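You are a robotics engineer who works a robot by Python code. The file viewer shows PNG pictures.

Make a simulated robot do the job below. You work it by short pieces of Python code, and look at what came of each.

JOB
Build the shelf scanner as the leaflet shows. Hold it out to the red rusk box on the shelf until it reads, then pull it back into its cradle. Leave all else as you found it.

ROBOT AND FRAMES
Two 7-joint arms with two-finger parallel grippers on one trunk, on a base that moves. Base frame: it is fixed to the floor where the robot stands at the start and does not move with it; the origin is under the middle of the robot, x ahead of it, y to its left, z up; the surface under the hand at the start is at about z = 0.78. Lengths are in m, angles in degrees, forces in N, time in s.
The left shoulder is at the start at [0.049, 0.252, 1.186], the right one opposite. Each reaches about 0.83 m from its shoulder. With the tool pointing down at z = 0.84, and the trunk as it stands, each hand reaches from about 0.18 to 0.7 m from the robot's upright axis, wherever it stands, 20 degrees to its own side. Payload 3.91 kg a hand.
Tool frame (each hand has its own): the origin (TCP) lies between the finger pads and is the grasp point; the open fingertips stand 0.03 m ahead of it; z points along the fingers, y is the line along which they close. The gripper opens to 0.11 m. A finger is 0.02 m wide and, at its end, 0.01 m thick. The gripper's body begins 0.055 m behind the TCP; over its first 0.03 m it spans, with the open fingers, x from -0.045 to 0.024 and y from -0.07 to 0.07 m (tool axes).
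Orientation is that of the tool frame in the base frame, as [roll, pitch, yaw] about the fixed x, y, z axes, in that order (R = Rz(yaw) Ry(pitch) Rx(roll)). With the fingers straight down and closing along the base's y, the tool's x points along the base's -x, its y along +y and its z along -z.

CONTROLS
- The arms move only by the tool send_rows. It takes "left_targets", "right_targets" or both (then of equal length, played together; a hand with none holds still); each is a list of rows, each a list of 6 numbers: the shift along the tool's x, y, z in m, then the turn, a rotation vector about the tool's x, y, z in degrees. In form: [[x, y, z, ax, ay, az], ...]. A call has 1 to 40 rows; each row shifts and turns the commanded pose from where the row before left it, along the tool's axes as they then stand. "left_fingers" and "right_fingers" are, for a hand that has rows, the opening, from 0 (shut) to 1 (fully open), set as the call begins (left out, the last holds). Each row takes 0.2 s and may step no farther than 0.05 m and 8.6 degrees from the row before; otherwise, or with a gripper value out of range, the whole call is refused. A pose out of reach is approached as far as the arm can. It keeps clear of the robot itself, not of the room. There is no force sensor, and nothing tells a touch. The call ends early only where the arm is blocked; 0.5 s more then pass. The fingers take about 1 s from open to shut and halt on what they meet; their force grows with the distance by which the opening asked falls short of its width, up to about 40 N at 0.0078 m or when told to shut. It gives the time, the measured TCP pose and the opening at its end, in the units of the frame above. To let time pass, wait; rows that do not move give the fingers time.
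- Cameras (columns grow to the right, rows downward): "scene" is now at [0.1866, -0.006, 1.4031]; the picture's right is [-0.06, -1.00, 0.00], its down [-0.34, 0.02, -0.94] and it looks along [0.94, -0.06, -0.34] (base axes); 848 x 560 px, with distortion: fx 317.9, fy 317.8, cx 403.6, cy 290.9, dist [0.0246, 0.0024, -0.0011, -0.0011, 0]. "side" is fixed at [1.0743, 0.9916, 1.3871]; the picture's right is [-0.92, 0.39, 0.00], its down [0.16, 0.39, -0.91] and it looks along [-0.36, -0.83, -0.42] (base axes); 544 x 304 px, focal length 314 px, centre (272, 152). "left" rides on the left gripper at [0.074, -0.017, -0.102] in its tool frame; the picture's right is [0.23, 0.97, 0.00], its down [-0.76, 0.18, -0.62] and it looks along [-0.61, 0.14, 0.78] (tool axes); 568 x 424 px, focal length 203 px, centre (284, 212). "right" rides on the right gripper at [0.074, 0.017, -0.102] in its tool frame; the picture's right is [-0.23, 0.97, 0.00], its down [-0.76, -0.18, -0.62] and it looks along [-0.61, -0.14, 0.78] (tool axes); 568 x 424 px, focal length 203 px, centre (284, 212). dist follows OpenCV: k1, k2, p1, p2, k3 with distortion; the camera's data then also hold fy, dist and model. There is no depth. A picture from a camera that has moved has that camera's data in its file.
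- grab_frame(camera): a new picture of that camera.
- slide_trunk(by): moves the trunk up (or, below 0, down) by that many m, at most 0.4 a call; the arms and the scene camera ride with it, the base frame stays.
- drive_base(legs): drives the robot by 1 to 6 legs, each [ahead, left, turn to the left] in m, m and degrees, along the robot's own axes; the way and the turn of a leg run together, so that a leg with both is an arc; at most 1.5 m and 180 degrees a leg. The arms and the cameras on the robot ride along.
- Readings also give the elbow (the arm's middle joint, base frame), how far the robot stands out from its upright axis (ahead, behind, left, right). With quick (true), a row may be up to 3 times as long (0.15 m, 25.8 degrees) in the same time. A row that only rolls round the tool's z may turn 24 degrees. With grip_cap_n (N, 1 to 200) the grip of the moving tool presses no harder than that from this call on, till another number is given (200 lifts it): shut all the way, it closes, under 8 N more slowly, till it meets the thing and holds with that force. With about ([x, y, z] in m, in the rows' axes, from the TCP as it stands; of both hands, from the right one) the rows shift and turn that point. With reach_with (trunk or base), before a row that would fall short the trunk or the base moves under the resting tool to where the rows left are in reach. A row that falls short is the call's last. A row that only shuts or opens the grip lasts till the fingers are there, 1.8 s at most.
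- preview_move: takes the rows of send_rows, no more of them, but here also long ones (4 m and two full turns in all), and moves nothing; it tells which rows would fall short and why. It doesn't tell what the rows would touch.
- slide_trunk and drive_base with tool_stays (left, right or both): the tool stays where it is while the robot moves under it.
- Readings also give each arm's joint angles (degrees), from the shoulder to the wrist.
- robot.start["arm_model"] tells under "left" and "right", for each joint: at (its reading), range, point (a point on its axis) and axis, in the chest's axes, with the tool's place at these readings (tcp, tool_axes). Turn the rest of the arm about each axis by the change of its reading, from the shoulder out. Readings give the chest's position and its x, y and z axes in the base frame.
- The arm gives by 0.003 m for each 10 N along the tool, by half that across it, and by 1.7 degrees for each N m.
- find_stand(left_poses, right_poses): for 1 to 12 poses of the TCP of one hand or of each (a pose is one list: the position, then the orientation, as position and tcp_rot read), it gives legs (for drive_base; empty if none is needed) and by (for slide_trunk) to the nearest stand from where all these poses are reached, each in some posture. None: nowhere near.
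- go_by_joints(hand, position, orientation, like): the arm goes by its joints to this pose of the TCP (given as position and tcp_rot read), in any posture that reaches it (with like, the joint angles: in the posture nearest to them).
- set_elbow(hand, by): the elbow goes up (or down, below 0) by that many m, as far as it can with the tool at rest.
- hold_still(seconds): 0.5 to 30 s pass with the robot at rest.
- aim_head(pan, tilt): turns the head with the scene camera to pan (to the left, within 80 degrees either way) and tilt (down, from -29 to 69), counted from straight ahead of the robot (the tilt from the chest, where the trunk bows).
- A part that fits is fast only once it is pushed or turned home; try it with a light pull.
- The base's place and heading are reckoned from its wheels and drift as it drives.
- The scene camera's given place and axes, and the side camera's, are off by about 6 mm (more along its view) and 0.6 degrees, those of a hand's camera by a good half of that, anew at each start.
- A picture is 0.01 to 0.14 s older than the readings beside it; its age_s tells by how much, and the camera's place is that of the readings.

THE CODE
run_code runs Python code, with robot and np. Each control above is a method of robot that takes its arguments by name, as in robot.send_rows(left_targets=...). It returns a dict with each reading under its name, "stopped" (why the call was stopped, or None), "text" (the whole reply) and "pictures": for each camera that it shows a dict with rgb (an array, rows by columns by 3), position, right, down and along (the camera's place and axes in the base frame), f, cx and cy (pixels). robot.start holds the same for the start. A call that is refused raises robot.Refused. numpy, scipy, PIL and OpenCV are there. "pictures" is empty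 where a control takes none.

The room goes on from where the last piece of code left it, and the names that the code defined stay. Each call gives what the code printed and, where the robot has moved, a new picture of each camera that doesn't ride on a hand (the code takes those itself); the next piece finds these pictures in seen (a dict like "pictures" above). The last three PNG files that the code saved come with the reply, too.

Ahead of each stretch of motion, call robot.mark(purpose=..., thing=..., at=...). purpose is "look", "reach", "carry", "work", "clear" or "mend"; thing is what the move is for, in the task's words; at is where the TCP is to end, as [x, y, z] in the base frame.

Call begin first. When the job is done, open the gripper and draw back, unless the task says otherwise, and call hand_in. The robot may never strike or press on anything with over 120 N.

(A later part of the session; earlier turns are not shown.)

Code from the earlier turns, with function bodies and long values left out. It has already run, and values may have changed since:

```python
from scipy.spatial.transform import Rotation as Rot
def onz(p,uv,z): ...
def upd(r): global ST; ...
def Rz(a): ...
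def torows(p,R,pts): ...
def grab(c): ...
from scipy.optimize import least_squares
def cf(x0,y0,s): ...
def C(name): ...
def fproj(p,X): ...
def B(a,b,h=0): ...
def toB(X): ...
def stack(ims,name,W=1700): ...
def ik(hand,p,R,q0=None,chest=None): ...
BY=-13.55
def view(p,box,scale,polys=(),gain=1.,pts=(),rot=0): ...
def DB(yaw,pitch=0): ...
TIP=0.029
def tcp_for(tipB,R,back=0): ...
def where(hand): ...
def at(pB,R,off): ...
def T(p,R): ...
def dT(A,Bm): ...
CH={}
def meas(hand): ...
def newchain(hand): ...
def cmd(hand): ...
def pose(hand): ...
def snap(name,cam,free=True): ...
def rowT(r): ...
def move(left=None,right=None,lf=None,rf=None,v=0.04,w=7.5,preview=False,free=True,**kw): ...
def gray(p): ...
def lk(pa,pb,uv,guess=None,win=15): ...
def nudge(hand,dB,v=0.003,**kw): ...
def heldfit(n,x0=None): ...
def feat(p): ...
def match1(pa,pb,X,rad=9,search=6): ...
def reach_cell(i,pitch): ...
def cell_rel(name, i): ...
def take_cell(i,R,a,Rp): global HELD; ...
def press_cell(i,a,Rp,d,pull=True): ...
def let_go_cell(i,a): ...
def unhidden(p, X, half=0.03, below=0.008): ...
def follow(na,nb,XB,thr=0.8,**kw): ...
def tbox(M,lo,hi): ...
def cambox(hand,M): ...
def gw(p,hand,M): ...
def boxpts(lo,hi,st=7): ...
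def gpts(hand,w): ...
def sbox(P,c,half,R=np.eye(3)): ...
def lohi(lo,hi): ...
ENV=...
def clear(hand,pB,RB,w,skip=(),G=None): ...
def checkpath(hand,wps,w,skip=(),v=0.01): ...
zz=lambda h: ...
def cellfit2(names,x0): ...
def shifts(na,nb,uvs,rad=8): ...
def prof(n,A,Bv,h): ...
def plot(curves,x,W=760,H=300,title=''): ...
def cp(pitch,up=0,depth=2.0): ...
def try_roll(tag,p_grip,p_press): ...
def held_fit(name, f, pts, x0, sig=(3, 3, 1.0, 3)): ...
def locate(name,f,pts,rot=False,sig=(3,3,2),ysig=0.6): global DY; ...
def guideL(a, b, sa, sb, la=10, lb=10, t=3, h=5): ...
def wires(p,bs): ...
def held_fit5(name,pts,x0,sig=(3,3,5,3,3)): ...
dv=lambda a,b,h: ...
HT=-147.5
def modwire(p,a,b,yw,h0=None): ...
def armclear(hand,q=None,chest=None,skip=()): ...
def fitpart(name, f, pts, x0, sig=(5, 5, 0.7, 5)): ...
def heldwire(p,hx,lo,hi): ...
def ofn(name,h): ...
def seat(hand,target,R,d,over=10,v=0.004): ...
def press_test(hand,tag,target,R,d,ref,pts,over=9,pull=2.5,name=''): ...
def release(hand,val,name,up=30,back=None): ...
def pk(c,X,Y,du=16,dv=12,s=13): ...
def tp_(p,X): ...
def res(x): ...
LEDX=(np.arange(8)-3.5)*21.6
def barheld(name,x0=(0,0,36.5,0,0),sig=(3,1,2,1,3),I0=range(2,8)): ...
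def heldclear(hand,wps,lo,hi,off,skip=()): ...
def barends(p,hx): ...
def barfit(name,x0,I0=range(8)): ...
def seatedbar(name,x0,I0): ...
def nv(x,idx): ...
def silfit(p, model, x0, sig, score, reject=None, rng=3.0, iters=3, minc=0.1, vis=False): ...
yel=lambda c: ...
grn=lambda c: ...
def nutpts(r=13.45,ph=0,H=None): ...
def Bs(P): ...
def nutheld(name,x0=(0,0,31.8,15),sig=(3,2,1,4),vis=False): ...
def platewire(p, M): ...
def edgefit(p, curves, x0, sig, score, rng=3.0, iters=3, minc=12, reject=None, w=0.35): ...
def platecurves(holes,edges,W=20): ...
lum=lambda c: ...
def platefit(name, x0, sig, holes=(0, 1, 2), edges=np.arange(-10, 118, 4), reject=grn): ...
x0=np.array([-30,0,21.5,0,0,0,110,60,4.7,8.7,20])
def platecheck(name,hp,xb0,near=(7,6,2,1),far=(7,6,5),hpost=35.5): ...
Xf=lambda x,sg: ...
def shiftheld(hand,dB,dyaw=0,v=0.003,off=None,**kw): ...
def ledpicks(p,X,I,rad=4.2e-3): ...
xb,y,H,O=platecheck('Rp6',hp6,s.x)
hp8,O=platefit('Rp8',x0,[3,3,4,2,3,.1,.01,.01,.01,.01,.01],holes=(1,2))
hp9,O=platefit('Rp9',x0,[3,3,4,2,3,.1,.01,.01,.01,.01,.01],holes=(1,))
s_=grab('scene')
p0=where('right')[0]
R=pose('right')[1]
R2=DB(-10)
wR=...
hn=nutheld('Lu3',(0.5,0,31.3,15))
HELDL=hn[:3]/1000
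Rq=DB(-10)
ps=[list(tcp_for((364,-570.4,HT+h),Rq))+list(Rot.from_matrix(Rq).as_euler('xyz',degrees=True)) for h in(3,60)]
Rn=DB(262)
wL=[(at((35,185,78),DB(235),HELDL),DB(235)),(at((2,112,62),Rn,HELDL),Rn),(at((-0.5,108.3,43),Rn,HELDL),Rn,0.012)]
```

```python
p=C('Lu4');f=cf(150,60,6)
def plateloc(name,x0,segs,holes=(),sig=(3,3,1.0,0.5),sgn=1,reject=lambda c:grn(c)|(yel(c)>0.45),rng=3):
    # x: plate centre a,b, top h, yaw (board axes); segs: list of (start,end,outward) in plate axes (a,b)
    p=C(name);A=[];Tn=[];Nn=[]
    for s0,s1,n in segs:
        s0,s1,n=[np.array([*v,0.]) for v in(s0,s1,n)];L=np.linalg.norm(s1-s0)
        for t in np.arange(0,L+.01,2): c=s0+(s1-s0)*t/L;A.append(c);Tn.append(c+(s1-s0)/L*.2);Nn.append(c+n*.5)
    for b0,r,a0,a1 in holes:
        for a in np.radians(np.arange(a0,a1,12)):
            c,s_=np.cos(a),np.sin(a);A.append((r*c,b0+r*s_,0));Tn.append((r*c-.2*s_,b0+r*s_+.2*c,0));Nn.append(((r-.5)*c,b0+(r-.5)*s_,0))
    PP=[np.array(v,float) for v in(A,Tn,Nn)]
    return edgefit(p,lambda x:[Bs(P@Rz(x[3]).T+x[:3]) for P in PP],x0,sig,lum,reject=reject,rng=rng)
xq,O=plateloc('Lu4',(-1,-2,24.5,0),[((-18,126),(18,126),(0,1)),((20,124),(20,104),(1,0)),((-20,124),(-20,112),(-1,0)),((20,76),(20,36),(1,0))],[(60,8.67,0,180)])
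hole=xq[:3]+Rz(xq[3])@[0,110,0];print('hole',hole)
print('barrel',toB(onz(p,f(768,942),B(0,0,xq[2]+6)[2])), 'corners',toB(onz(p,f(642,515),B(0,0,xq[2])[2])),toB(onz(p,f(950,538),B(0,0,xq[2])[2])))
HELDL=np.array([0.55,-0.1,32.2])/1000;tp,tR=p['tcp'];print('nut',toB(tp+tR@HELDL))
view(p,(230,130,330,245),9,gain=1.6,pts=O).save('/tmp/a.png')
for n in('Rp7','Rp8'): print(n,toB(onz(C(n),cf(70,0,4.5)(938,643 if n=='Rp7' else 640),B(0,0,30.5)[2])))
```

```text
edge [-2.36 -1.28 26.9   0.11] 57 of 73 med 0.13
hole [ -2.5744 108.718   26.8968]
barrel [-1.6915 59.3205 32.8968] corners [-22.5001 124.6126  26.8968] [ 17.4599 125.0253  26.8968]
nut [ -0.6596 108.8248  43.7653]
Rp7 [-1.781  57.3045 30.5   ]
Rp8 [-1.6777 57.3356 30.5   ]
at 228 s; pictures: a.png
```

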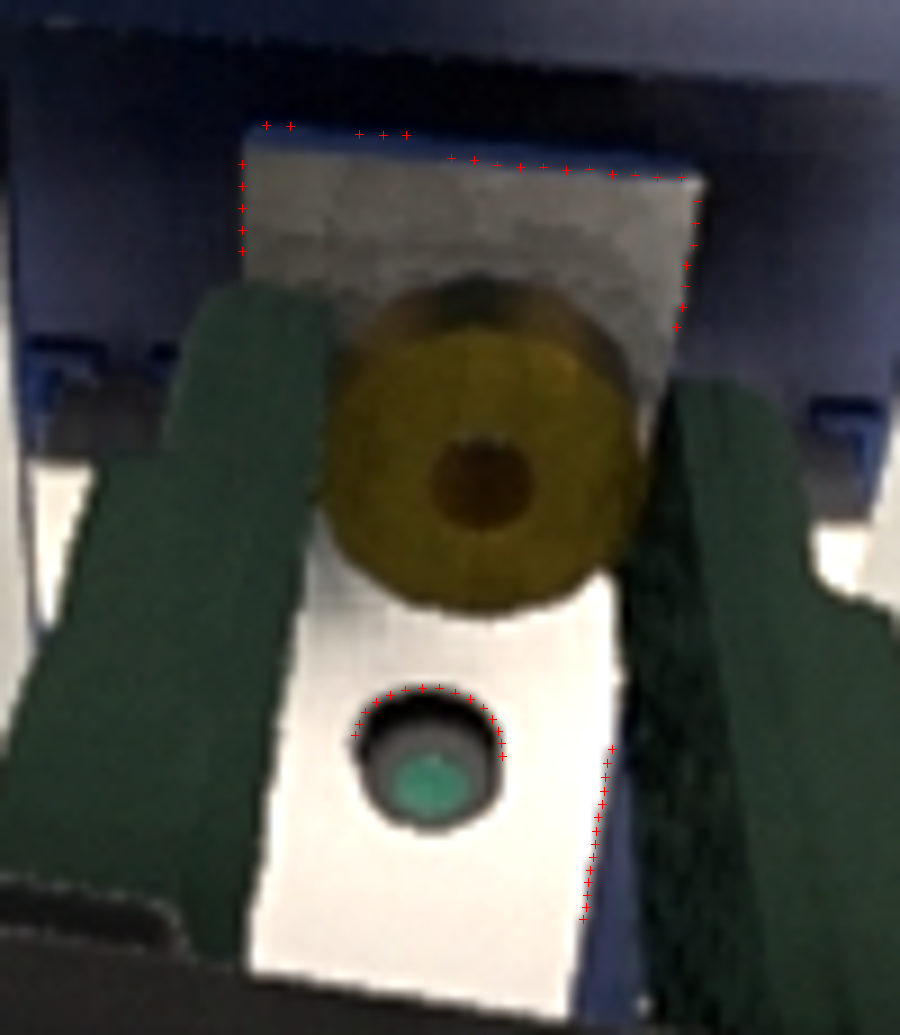

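```python
HELD=HELDL
p0,R=pose('left');dz=lambda a,b,h:Rz(BY)@np.array([a,b,h])/1000
robot.mark(purpose='work',thing='nut',at=(p0+dz(-.85,-.4,-18.3)).tolist())
move(left=[(p0+dz(-0.9,-0.4,-3),R,0.003),(p0+dz(-0.9,-0.4,-12),R,0.0025)],free=False)
snap('Lu5','left',False)
PP1=[(-20,126,25.5),(20,126,25.5),(0,60,31.5),(-44,133,21),(44,133,21),(-24,163,36),(24,163,36),(24,180,36),(-24,180,36),(-40,92,4),(40,92,4)]
d0=dT(cmd('left'),T(*C('Lu5')['tcp']))
d1=follow(['Lu4'],'Lu5',PP1,0.75)
print(shifts('Lu4','Lu5',{'nut':(283.7,183.8),'nutedge':(284,198)}))
view(C('Lu5'),(150,60,420,260),6,gain=1.4,pts=fproj(C('Lu5'),Bs(PP1))).save('/tmp/a.png')
```

```text
t=229.3 left tip [ -1.4 107.6  34.9] [  0.  -0. -98.] meas-cmd [-0.8  0.2  0.6 -0.1  0.  -0.2] w=26.0 q [101, 60, -78, 136, -92, 96, 158]
5 pts seen tip [ -1.5 106.7  36.1] true-cmd [-0.07 -0.89  1.23 -0.04 -0.    0.14] rms 0.62
Traceback (most recent call last):
  File "code146", line 9, in <module>
    print(shifts('Lu4','Lu5',{'nut':(283.7,183.8),'nutedge':(284,198)}))
          ~~~~~~^^^^^^^^^^^^^^^^^^^^^^^^^^^^^^^^^^^^^^^^^^^^^^^^^^^^^^^
  File "code60", line 7, in shifts
    m=cv2.matchTemplate(b[v-rad-5:v+rad+6,u-rad-5:u+rad+6],a[v-rad:v+rad+1,u-rad:u+rad+1],cv2.TM_CCOEFF_NORMED);j,i=np.unravel_index(m[1:-1,1:-1].argmax(),(9,9));j+=1;i+=1
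                        ~^^^^^^^^^^^^^^^^^^^^^^^^^^^^^^^^^
TypeError: slice indices must be integers or None or have an __index__ method
at 229 s; pictures: scene, side
```

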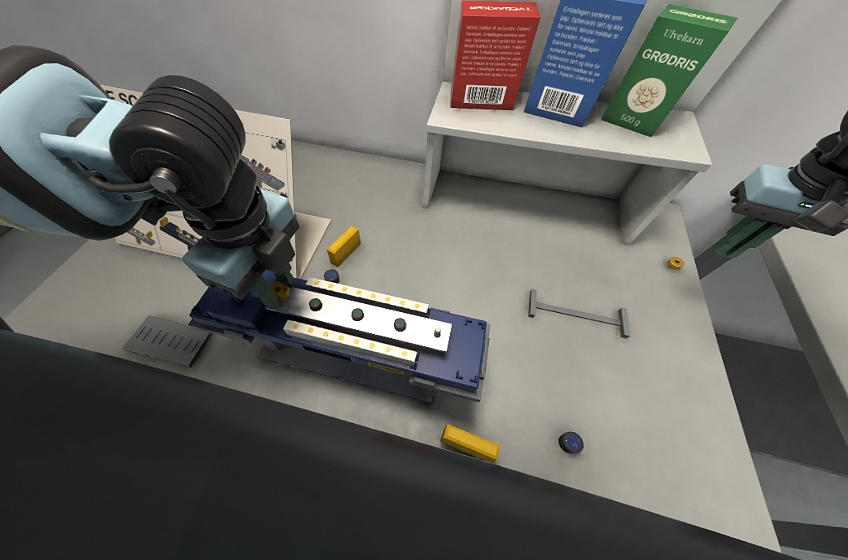

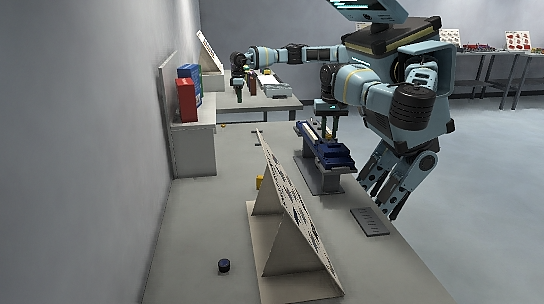

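```python
print(shifts('Lu4','Lu5',{'nut':(284,184),'nutedge':(284,196)}))
stack([view(C(n),(230,130,330,245),8,gain=1.7) for n in('Lu4','Lu5')],'/tmp/a.png')
```

```text
Lu4 Lu5 {'nut': (-0.13, -0.11), 'nutedge': (-0.27, 0.15)}
None
at 229 s; pictures: a.png
```

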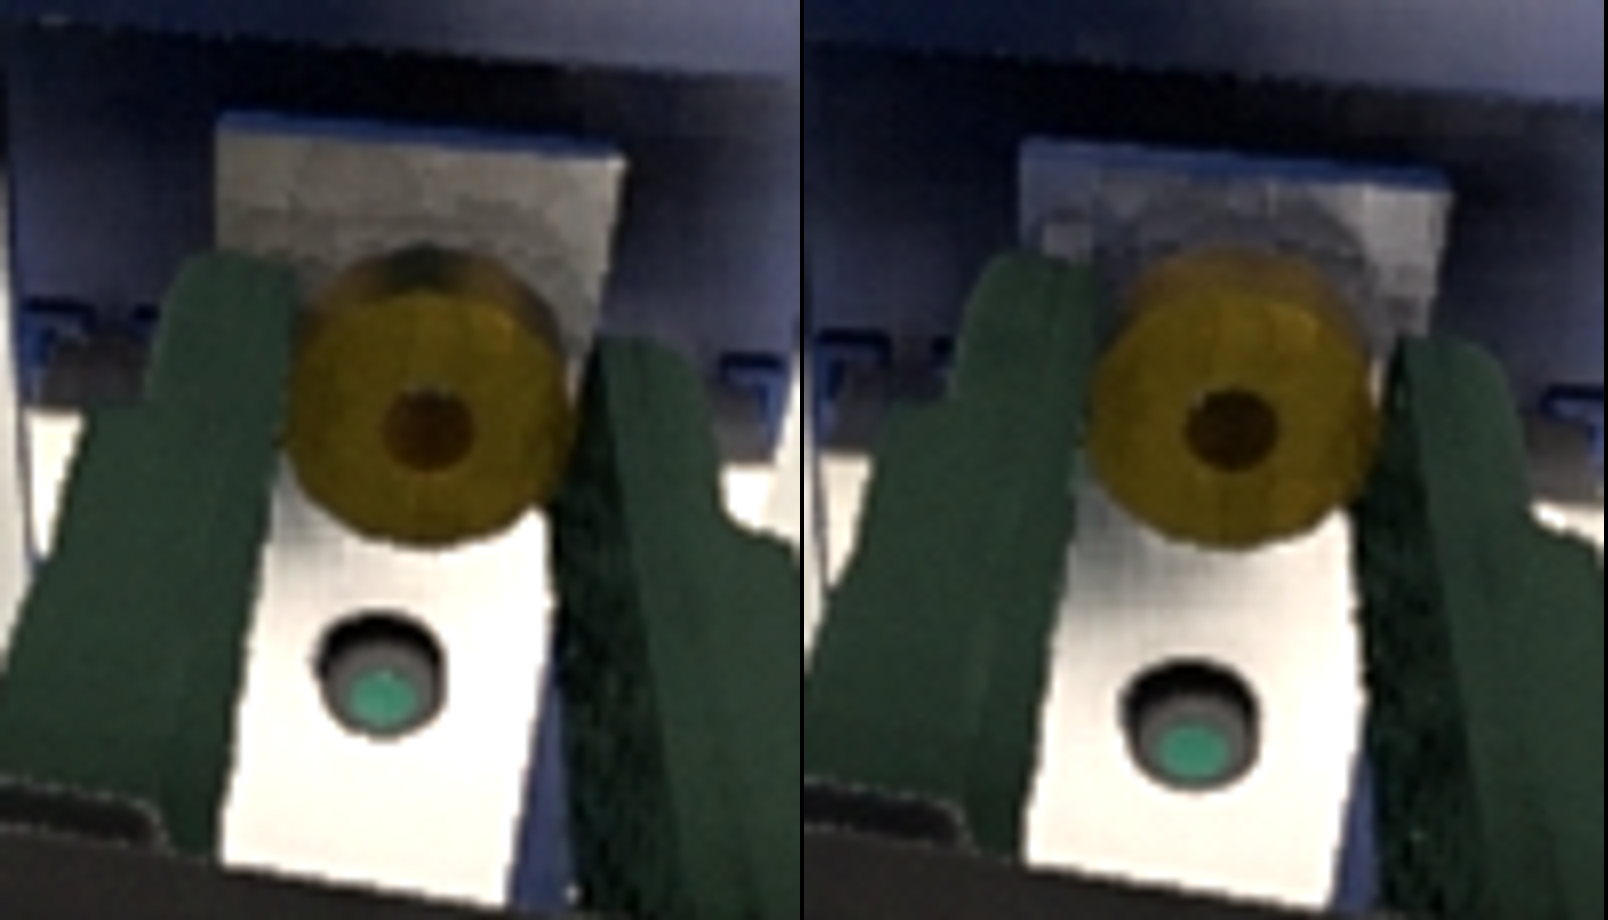

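```python
nudge('left',(0,0,-10),0.0025,free=False)
snap('Lu6','left',False)
d1=follow(['Lu5'],'Lu6',PP1,0.7)
shifts('Lu4','Lu6',{'nut':(284,184),'nutedge':(284,196)})
stack([view(C(n),(230,130,330,245),8,gain=1.7) for n in('Lu5','Lu6')],'/tmp/a.png')
view(grab('scene'),(240,250,340,340),12,gain=1.6).save('/tmp/b.png')
```

```text
t=230.5 left tip [ -1.4 107.6  24.9] [  0.  -0. -98.] meas-cmd [ 0.1 -0.1  8.6  0.2 -0.3 -0.1] w=26.1 q [101, 60, -78, 136, -92, 96, 158]
7 pts seen tip [ -1.5 106.4  34.5] true-cmd [-0.19 -1.33  9.59  0.17 -0.27  0.18] rms 0.73
Lu4 Lu6 {'nut': (-0.19, 0.31), 'nutedge': (-0.51, 0.81)}
at 231 s; pictures: scene, side, a.png, b.png
```

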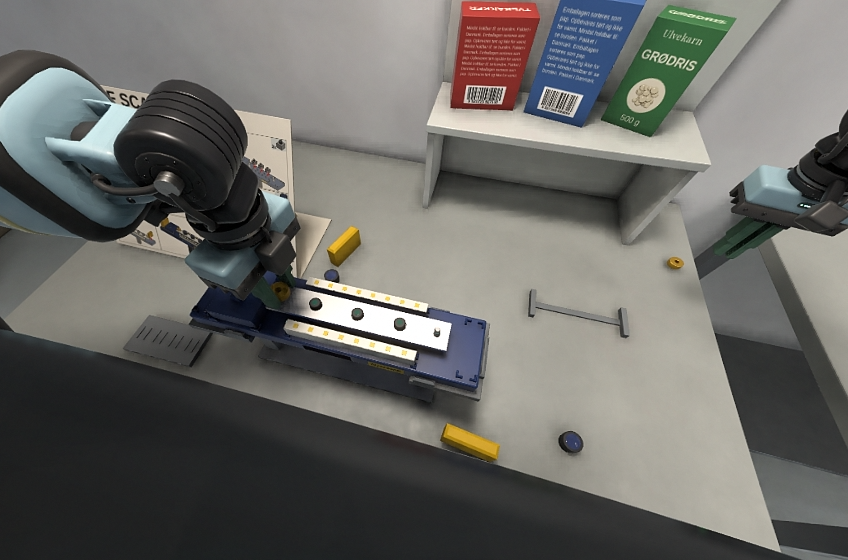

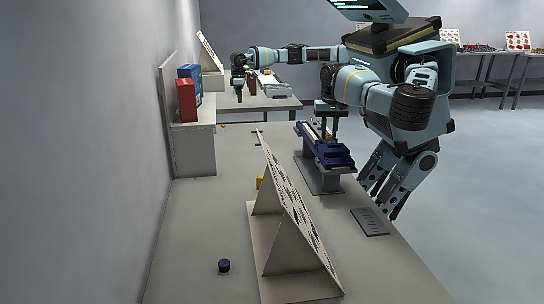

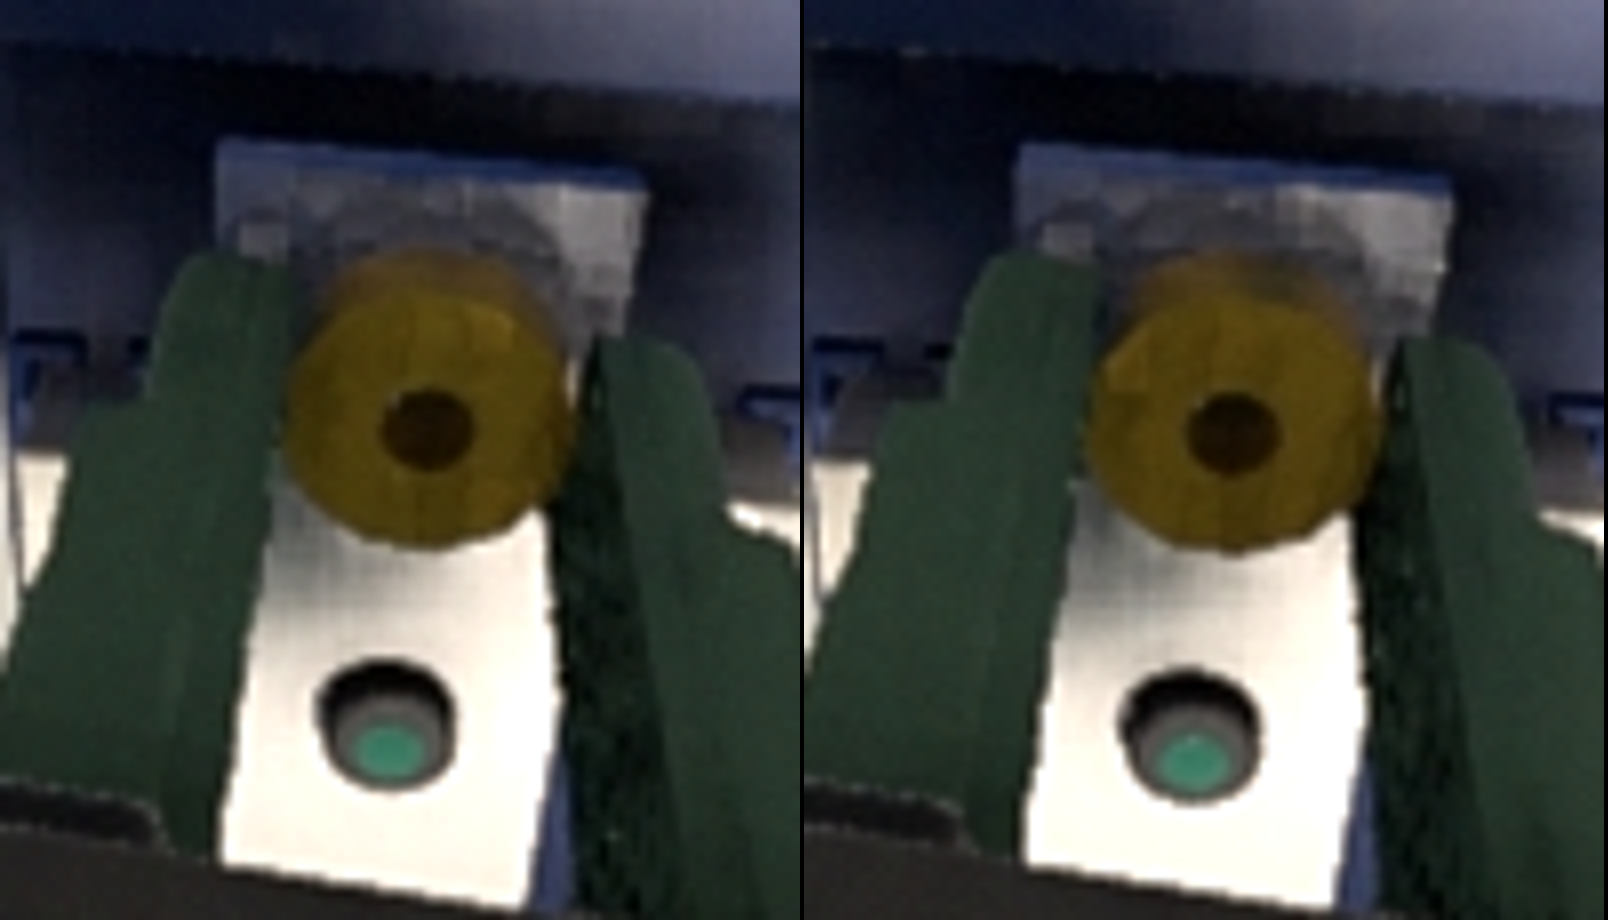

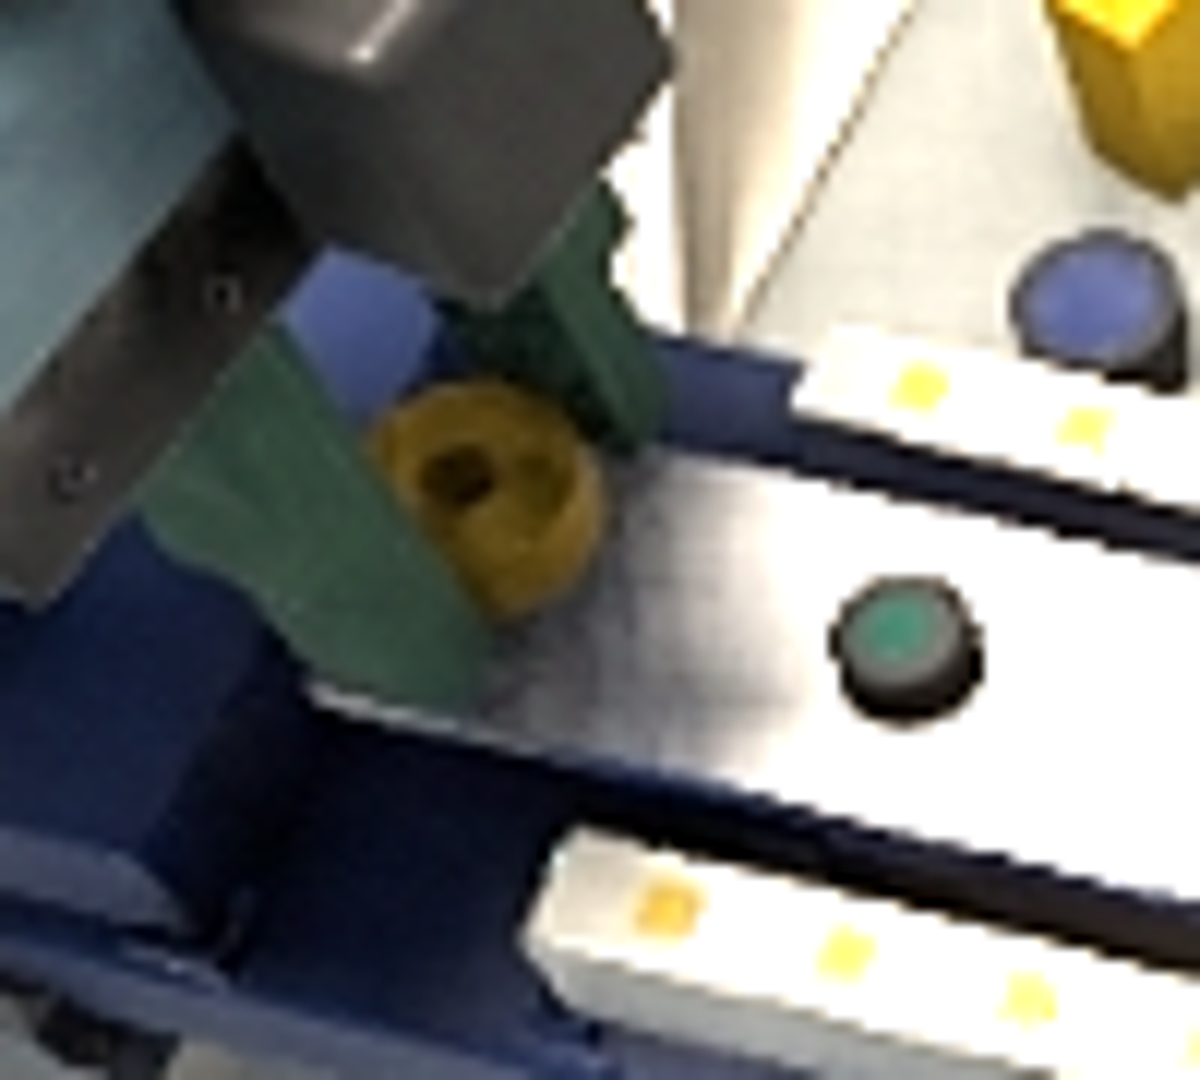

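```python
def turn(hand,deg,dh=0.,step=8.5,**kw):
    # turn about the held part's axis (negative = clockwise from above), sinking by dh mm on the way
    p0,R0_=pose(hand);c=p0+R0_@HELD;n=int(np.ceil(abs(deg)/step));w=[]
    for i in range(1,n+1):
        R=Rz(deg*i/n)@R0_;w.append((c+[0,0,dh*i/n/1000]-R@HELD,R))
    p,R=p0,R0_;rows=torows(p,R,w);r=upd(robot.send_rows(**{hand+'_targets':rows},**kw));ch=CH[hand]
    for row in rows: ch['D']=ch['D']@rowT(row)
    if r['stopped']: print('STOPPED',r['stopped'],r['text'][:500]);newchain(hand)
    print('t=%.1f'%r['clock'],hand,'tip',*where(hand),'meas-cmd',np.round(dT(cmd(hand),meas(hand)),1),'w=%.1f'%(r[hand+'_grip_width']*1000),'q',np.round(r[hand+'_joint angles']).astype(int).tolist())
    return r
snap('S23','scene')
nudge('left',(0,0,4.5),0.005,free=False)
turn('left',-90,-1.0)
snap('Lu7','left',False);snap('S24','scene');p=C('Lu7');print('pic tip',toB(p['tcp'][0]+p['tcp'][1][:,2]*TIP))
view(p,(100,80,460,260),4.5,gain=1.6).save('/tmp/a.png')
stack([view(C(n),(250,260,320,320),12,gain=1.6) for n in('S23','S24')],'/tmp/b.png')
```

```text
t=230.9 left tip [ -1.4 107.6  29.4] [  0.  -0. -98.] meas-cmd [-0.3  0.1  4.6  0.1 -0.1 -0.2] w=26.0 q [101, 60, -78, 136, -92, 96, 158]
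t=233.5 left tip [ -2.  108.2  28.4] [  0.  -0. 172.] meas-cmd [-0.   0.5  4.6  0.1 -0.1  0.2] w=26.0 q [102, 60, -79, 136, -92, 95, 68]
pic tip [ -1.9925 108.7134  32.9788]
at 233 s; pictures: scene, side, a.png, b.png
```

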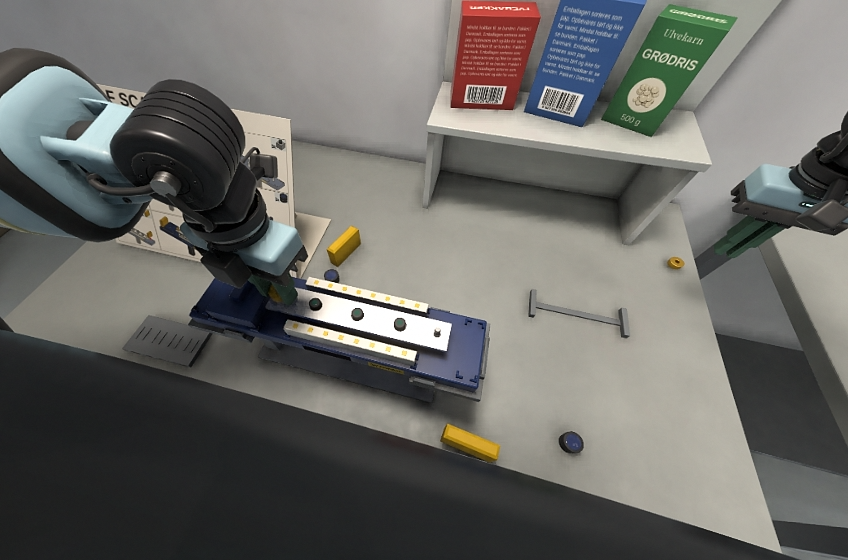

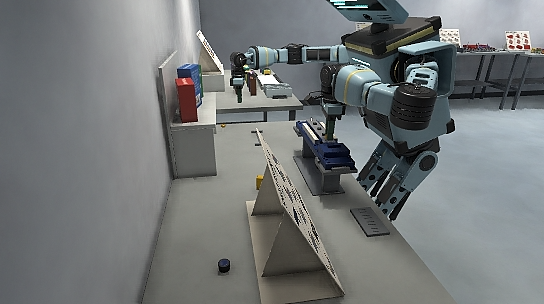

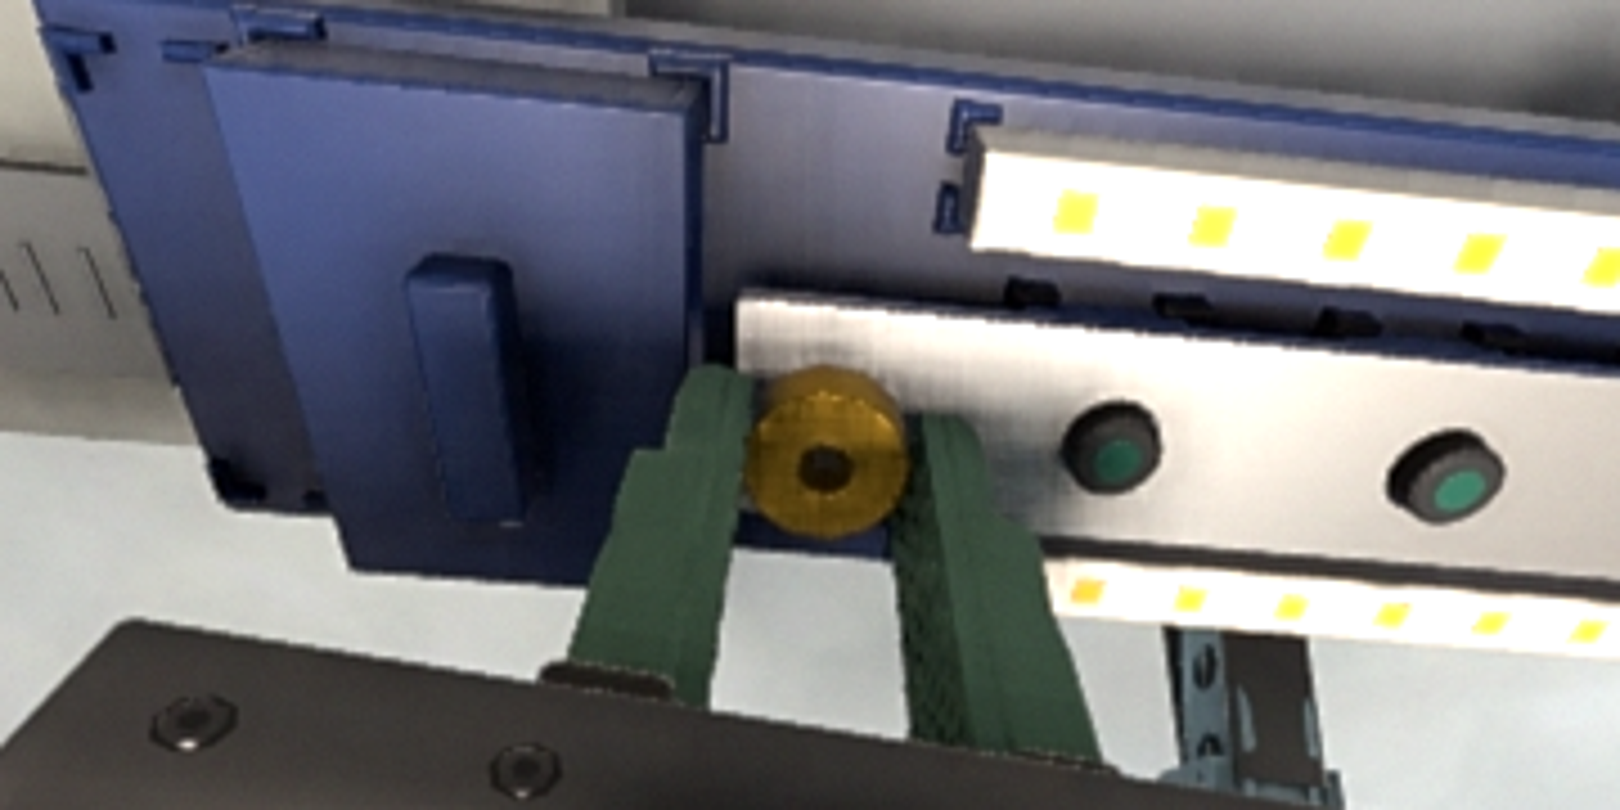

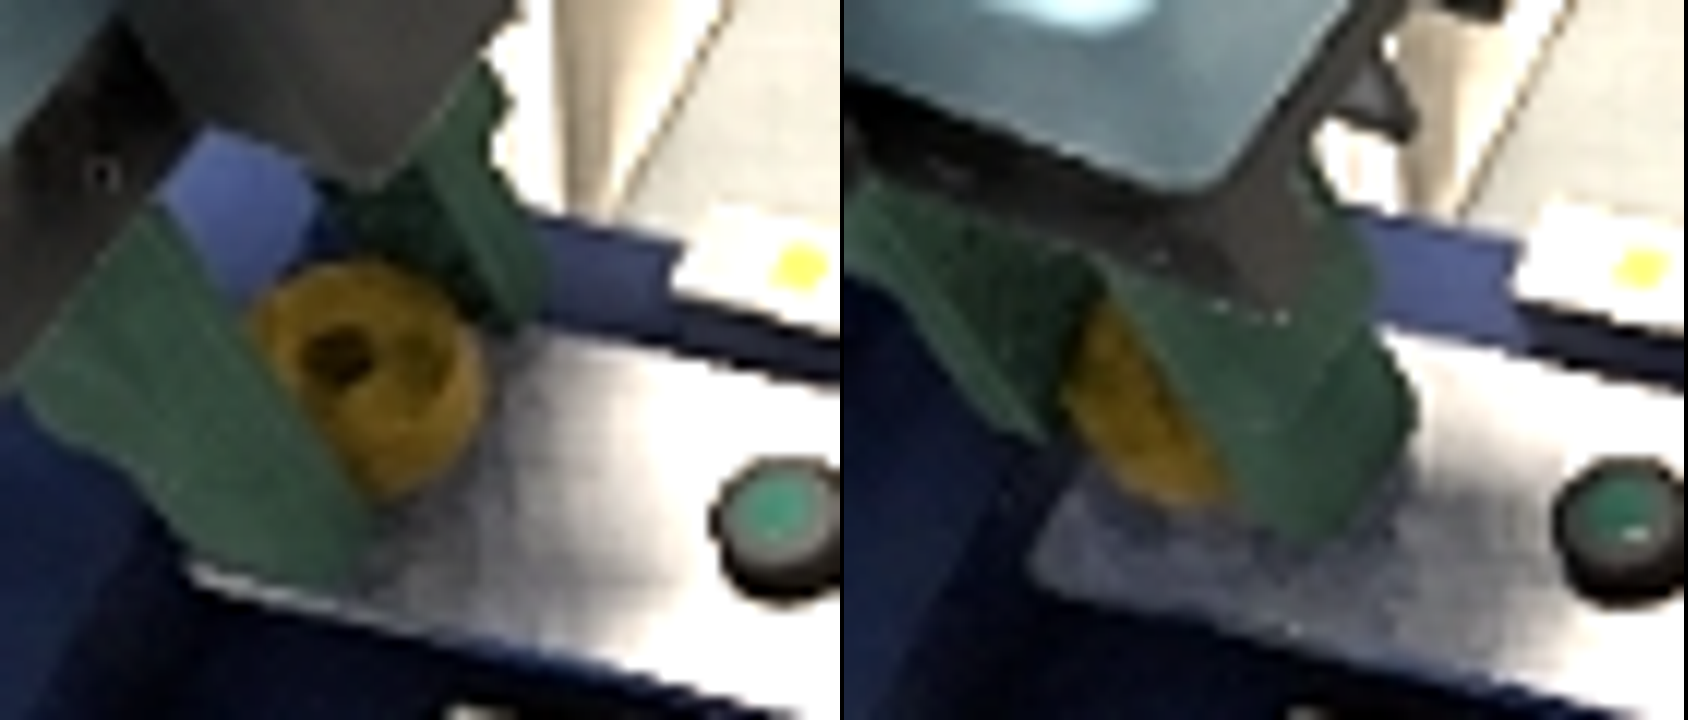

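```python
def boardloc(name,x0=(-1,-2,1,0),near=range(8),far=range(8),verbose=True):
    p=C(name);x=np.array(x0,float);x0=x.copy()
    Xf=lambda x,sg:Bs(np.c_[np.full(8,sg*36.15),LEDX,np.full(8,20.)]@Rz(x[3]).T+x[:3])
    for it in range(4):
        ks=[]
        for sg,I in((-1,near),(1,far)):
            X=Xf(x,sg);uv=fproj(p,X);ok=[i for i in I if 8<uv[i,0]<p['rgb'].shape[1]-8 and 8<uv[i,1]<p['rgb'].shape[0]-8 and (p['cam']=='scene' or unhidden(p,X[i]))]
            ks.append(ledpicks(p,X,ok,rad=5.5e-3 if it<2 else 4.5e-3))
        In,If=list(ks[0]),list(ks[1]);uv=np.array(list(ks[0].values())+list(ks[1].values()))
        s=least_squares(lambda x:np.r_[((fproj(p,np.r_[Xf(x,-1)[In],Xf(x,1)[If]])-uv)/0.2).ravel(),(x-x0)/[5,5,3,3]],x,loss='soft_l1');x=s.x
    if verbose: print(name,'board',np.round(x,2),len(In),len(If),'med %.2f'%(np.median(np.abs(s.fun[:-4]))*.2))
    return x
def inboard(name,xb,off=None):
    tp,tR=C(name)['tcp'];return (toB(tp+tR@(HELD if off is None else off))-xb[:3])@Rz(xb[3])
xb7=boardloc('Lu7');print(np.round(inboard('Lu7',xb7),2))
p=C('Lu7');f=cf(100,80,4.5)
for h in (24,25,26): print(h,[np.round((toB(onz(p,f(*uv),B(0,0,xb7[2]+h)[2]))-xb7[:3])@Rz(xb7[3]),1).tolist() for uv in((738,298),(1620,375))],[np.round((toB(onz(p,f(*uv),B(0,0,xb7[2]+h+6)[2]))-xb7[:3])@Rz(xb7[3]),1).tolist() for uv in((1116,459),(1460,489))])
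```

```text
Lu7 board [-0.92 -1.96  1.26 -0.26] 6 8 med 0.14
[ -1.01 110.7   28.52]
24 [[19.6, 126.5, 24.0], [20.5, -20.2, 24.0]] [[0.1, 61.1, 30.0], [0.0, -0.2, 30.0]]
25 [[20.0, 126.4, 25.0], [20.9, -19.2, 25.0]] [[0.7, 61.5, 31.0], [0.6, 0.7, 31.0]]
26 [[20.4, 126.3, 26.0], [21.3, -18.2, 26.0]] [[1.2, 61.9, 32.0], [1.1, 1.5, 32.0]]
at 233 s; pictures: none, as the robot has not moved
```

```python
HELD=np.array([0.9,-0.1,31.7])/1000
turn('left',-180,-1.0,step=17,quick=True)
snap('Lu8','left',False);xb8=boardloc('Lu8',xb7);print(np.round(inboard('Lu8',xb8),2),np.round(inboard('Lu7',xb7),2))
view(C('Lu8'),(100,80,460,260),4.5,gain=1.6).save('/tmp/a.png')
stack([view(C(n),(255,155,315,210),9,gain=1.8) for n in('Lu6','Lu7','Lu8')],'/tmp/b.png')
```

```text
t=236.1 left tip [ -0.2 108.1  27.4] [ 0. -0. -8.] meas-cmd [ 0.  -0.2  5.  -0.1 -0.3  0.3] w=26.0 q [103, 60, -81, 136, -92, 94, -112]
Lu8 board [-1.42 -3.12  0.59 -0.28] 7 0 med 0.03
[ -0.08 110.97  29.09] [ -0.66 110.65  29.02]
at 236 s; pictures: scene, side, a.png, b.png
```

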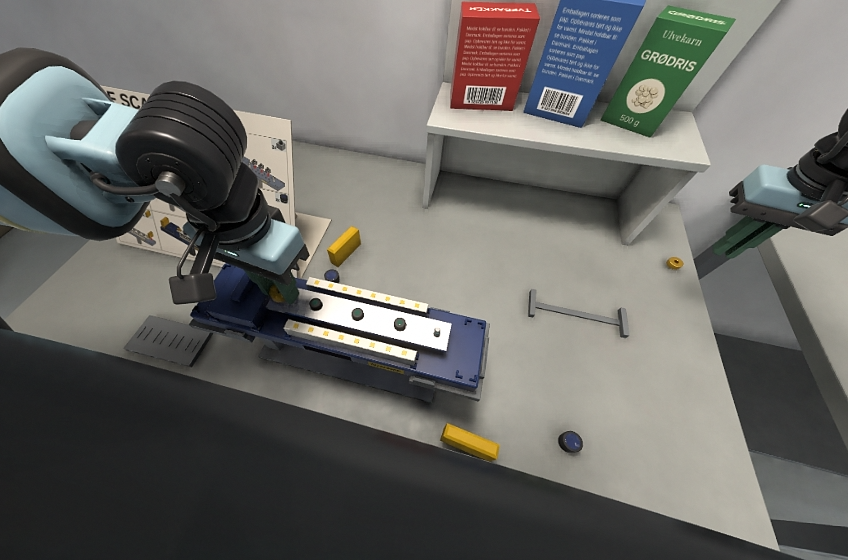

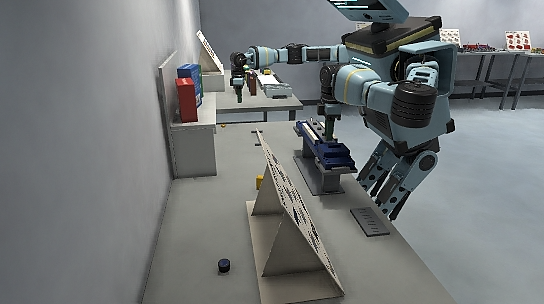

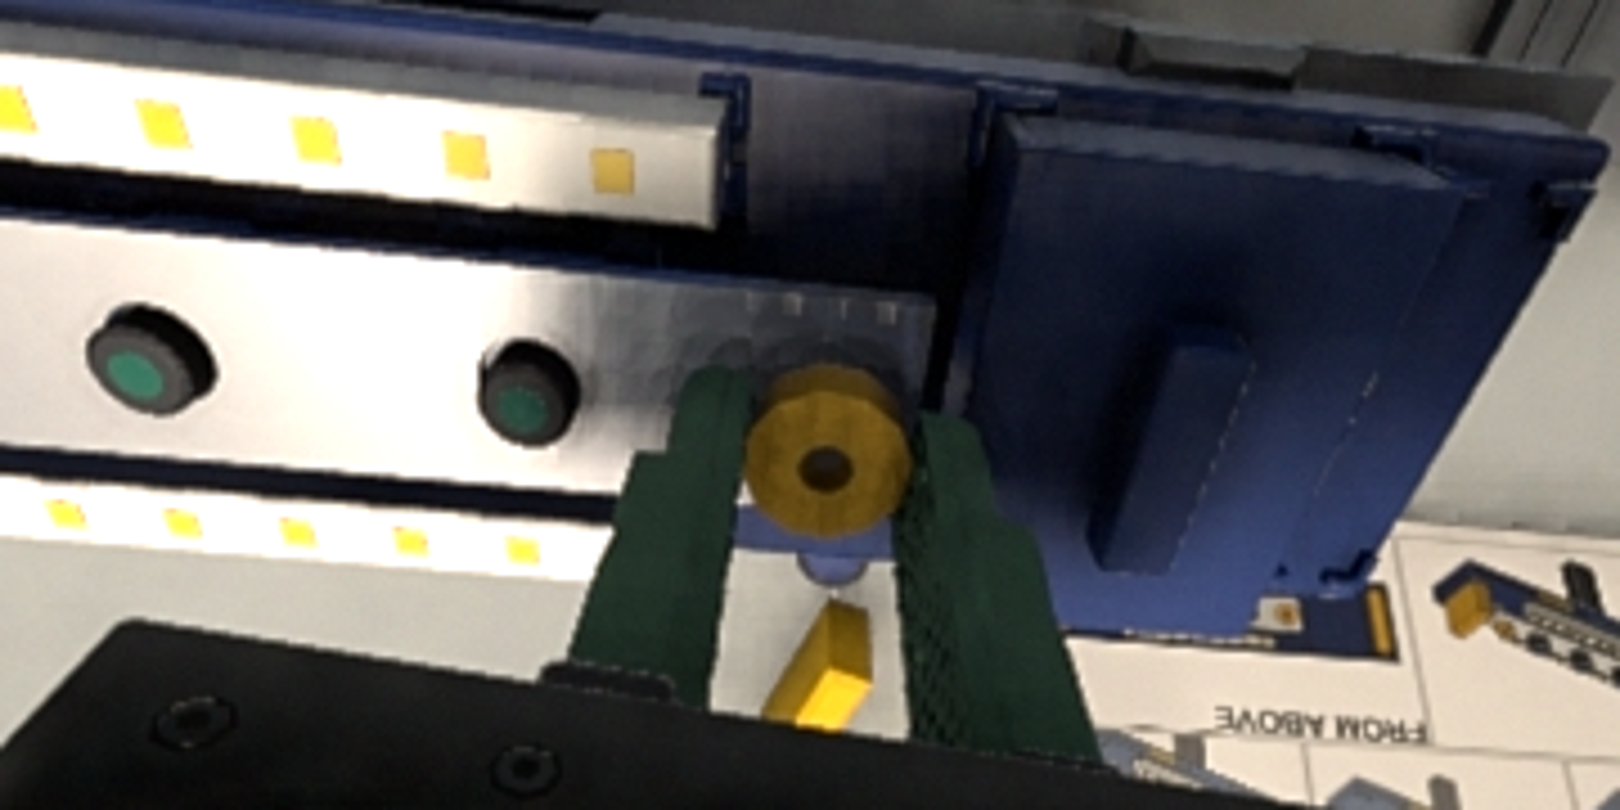

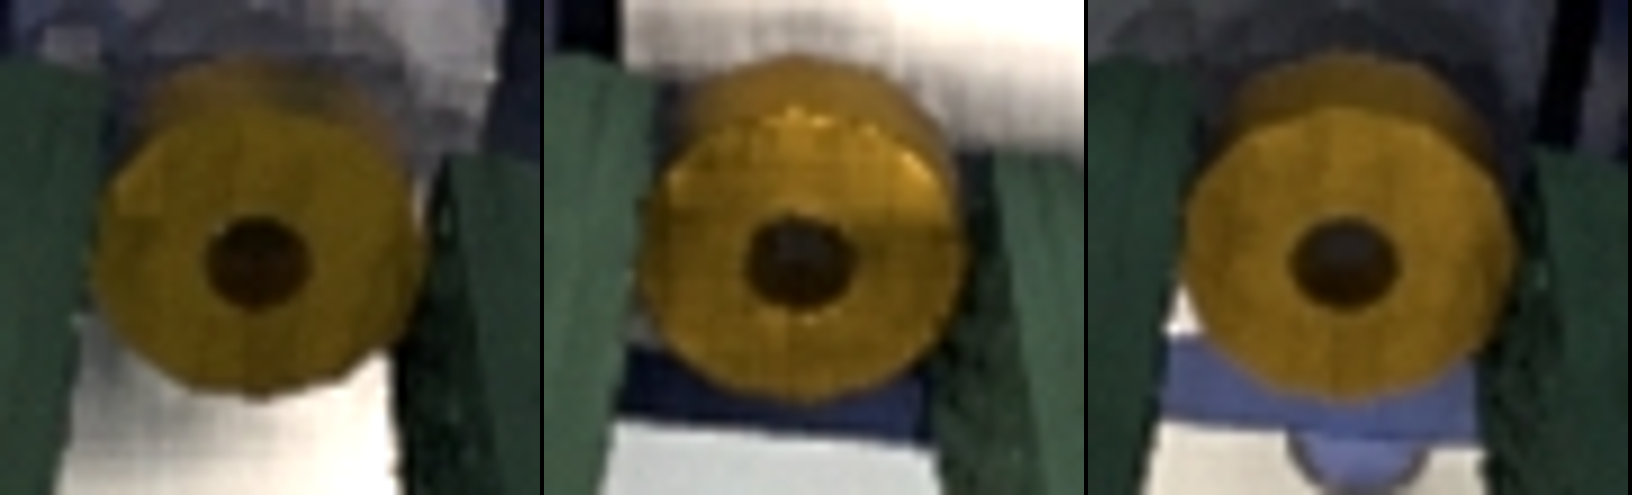

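```python
ims=[view(C(n),(274,175,294,193),20,gain=g) for n,g in(('Lu3',5),('Lu4',5),('Lu5',6),('Lu6',6),('Lu7',5),('Lu8',5))]
stack(ims,'/tmp/a.png',W=1250)
snap('S25','scene')
stack([view(C(n),(250,260,320,320),12,gain=1.6) for n in('S24','S25')],'/tmp/b.png')
for n in('S23','S24','S25'): boardloc(n,(-1,-2,1,0))
sd=grab('side');view(sd,(290,95,370,175),12,gain=1.6).save('/tmp/c.png')
```

```text
S23 board [-0.81 -0.18 -0.77 -0.15] 8 8 med 0.06
S24 board [-0.9  -0.27 -0.63 -0.16] 8 8 med 0.06
S25 board [-0.82 -0.27 -0.75 -0.15] 8 8 med 0.06
at 236 s; pictures: a.png, b.png, c.png
```

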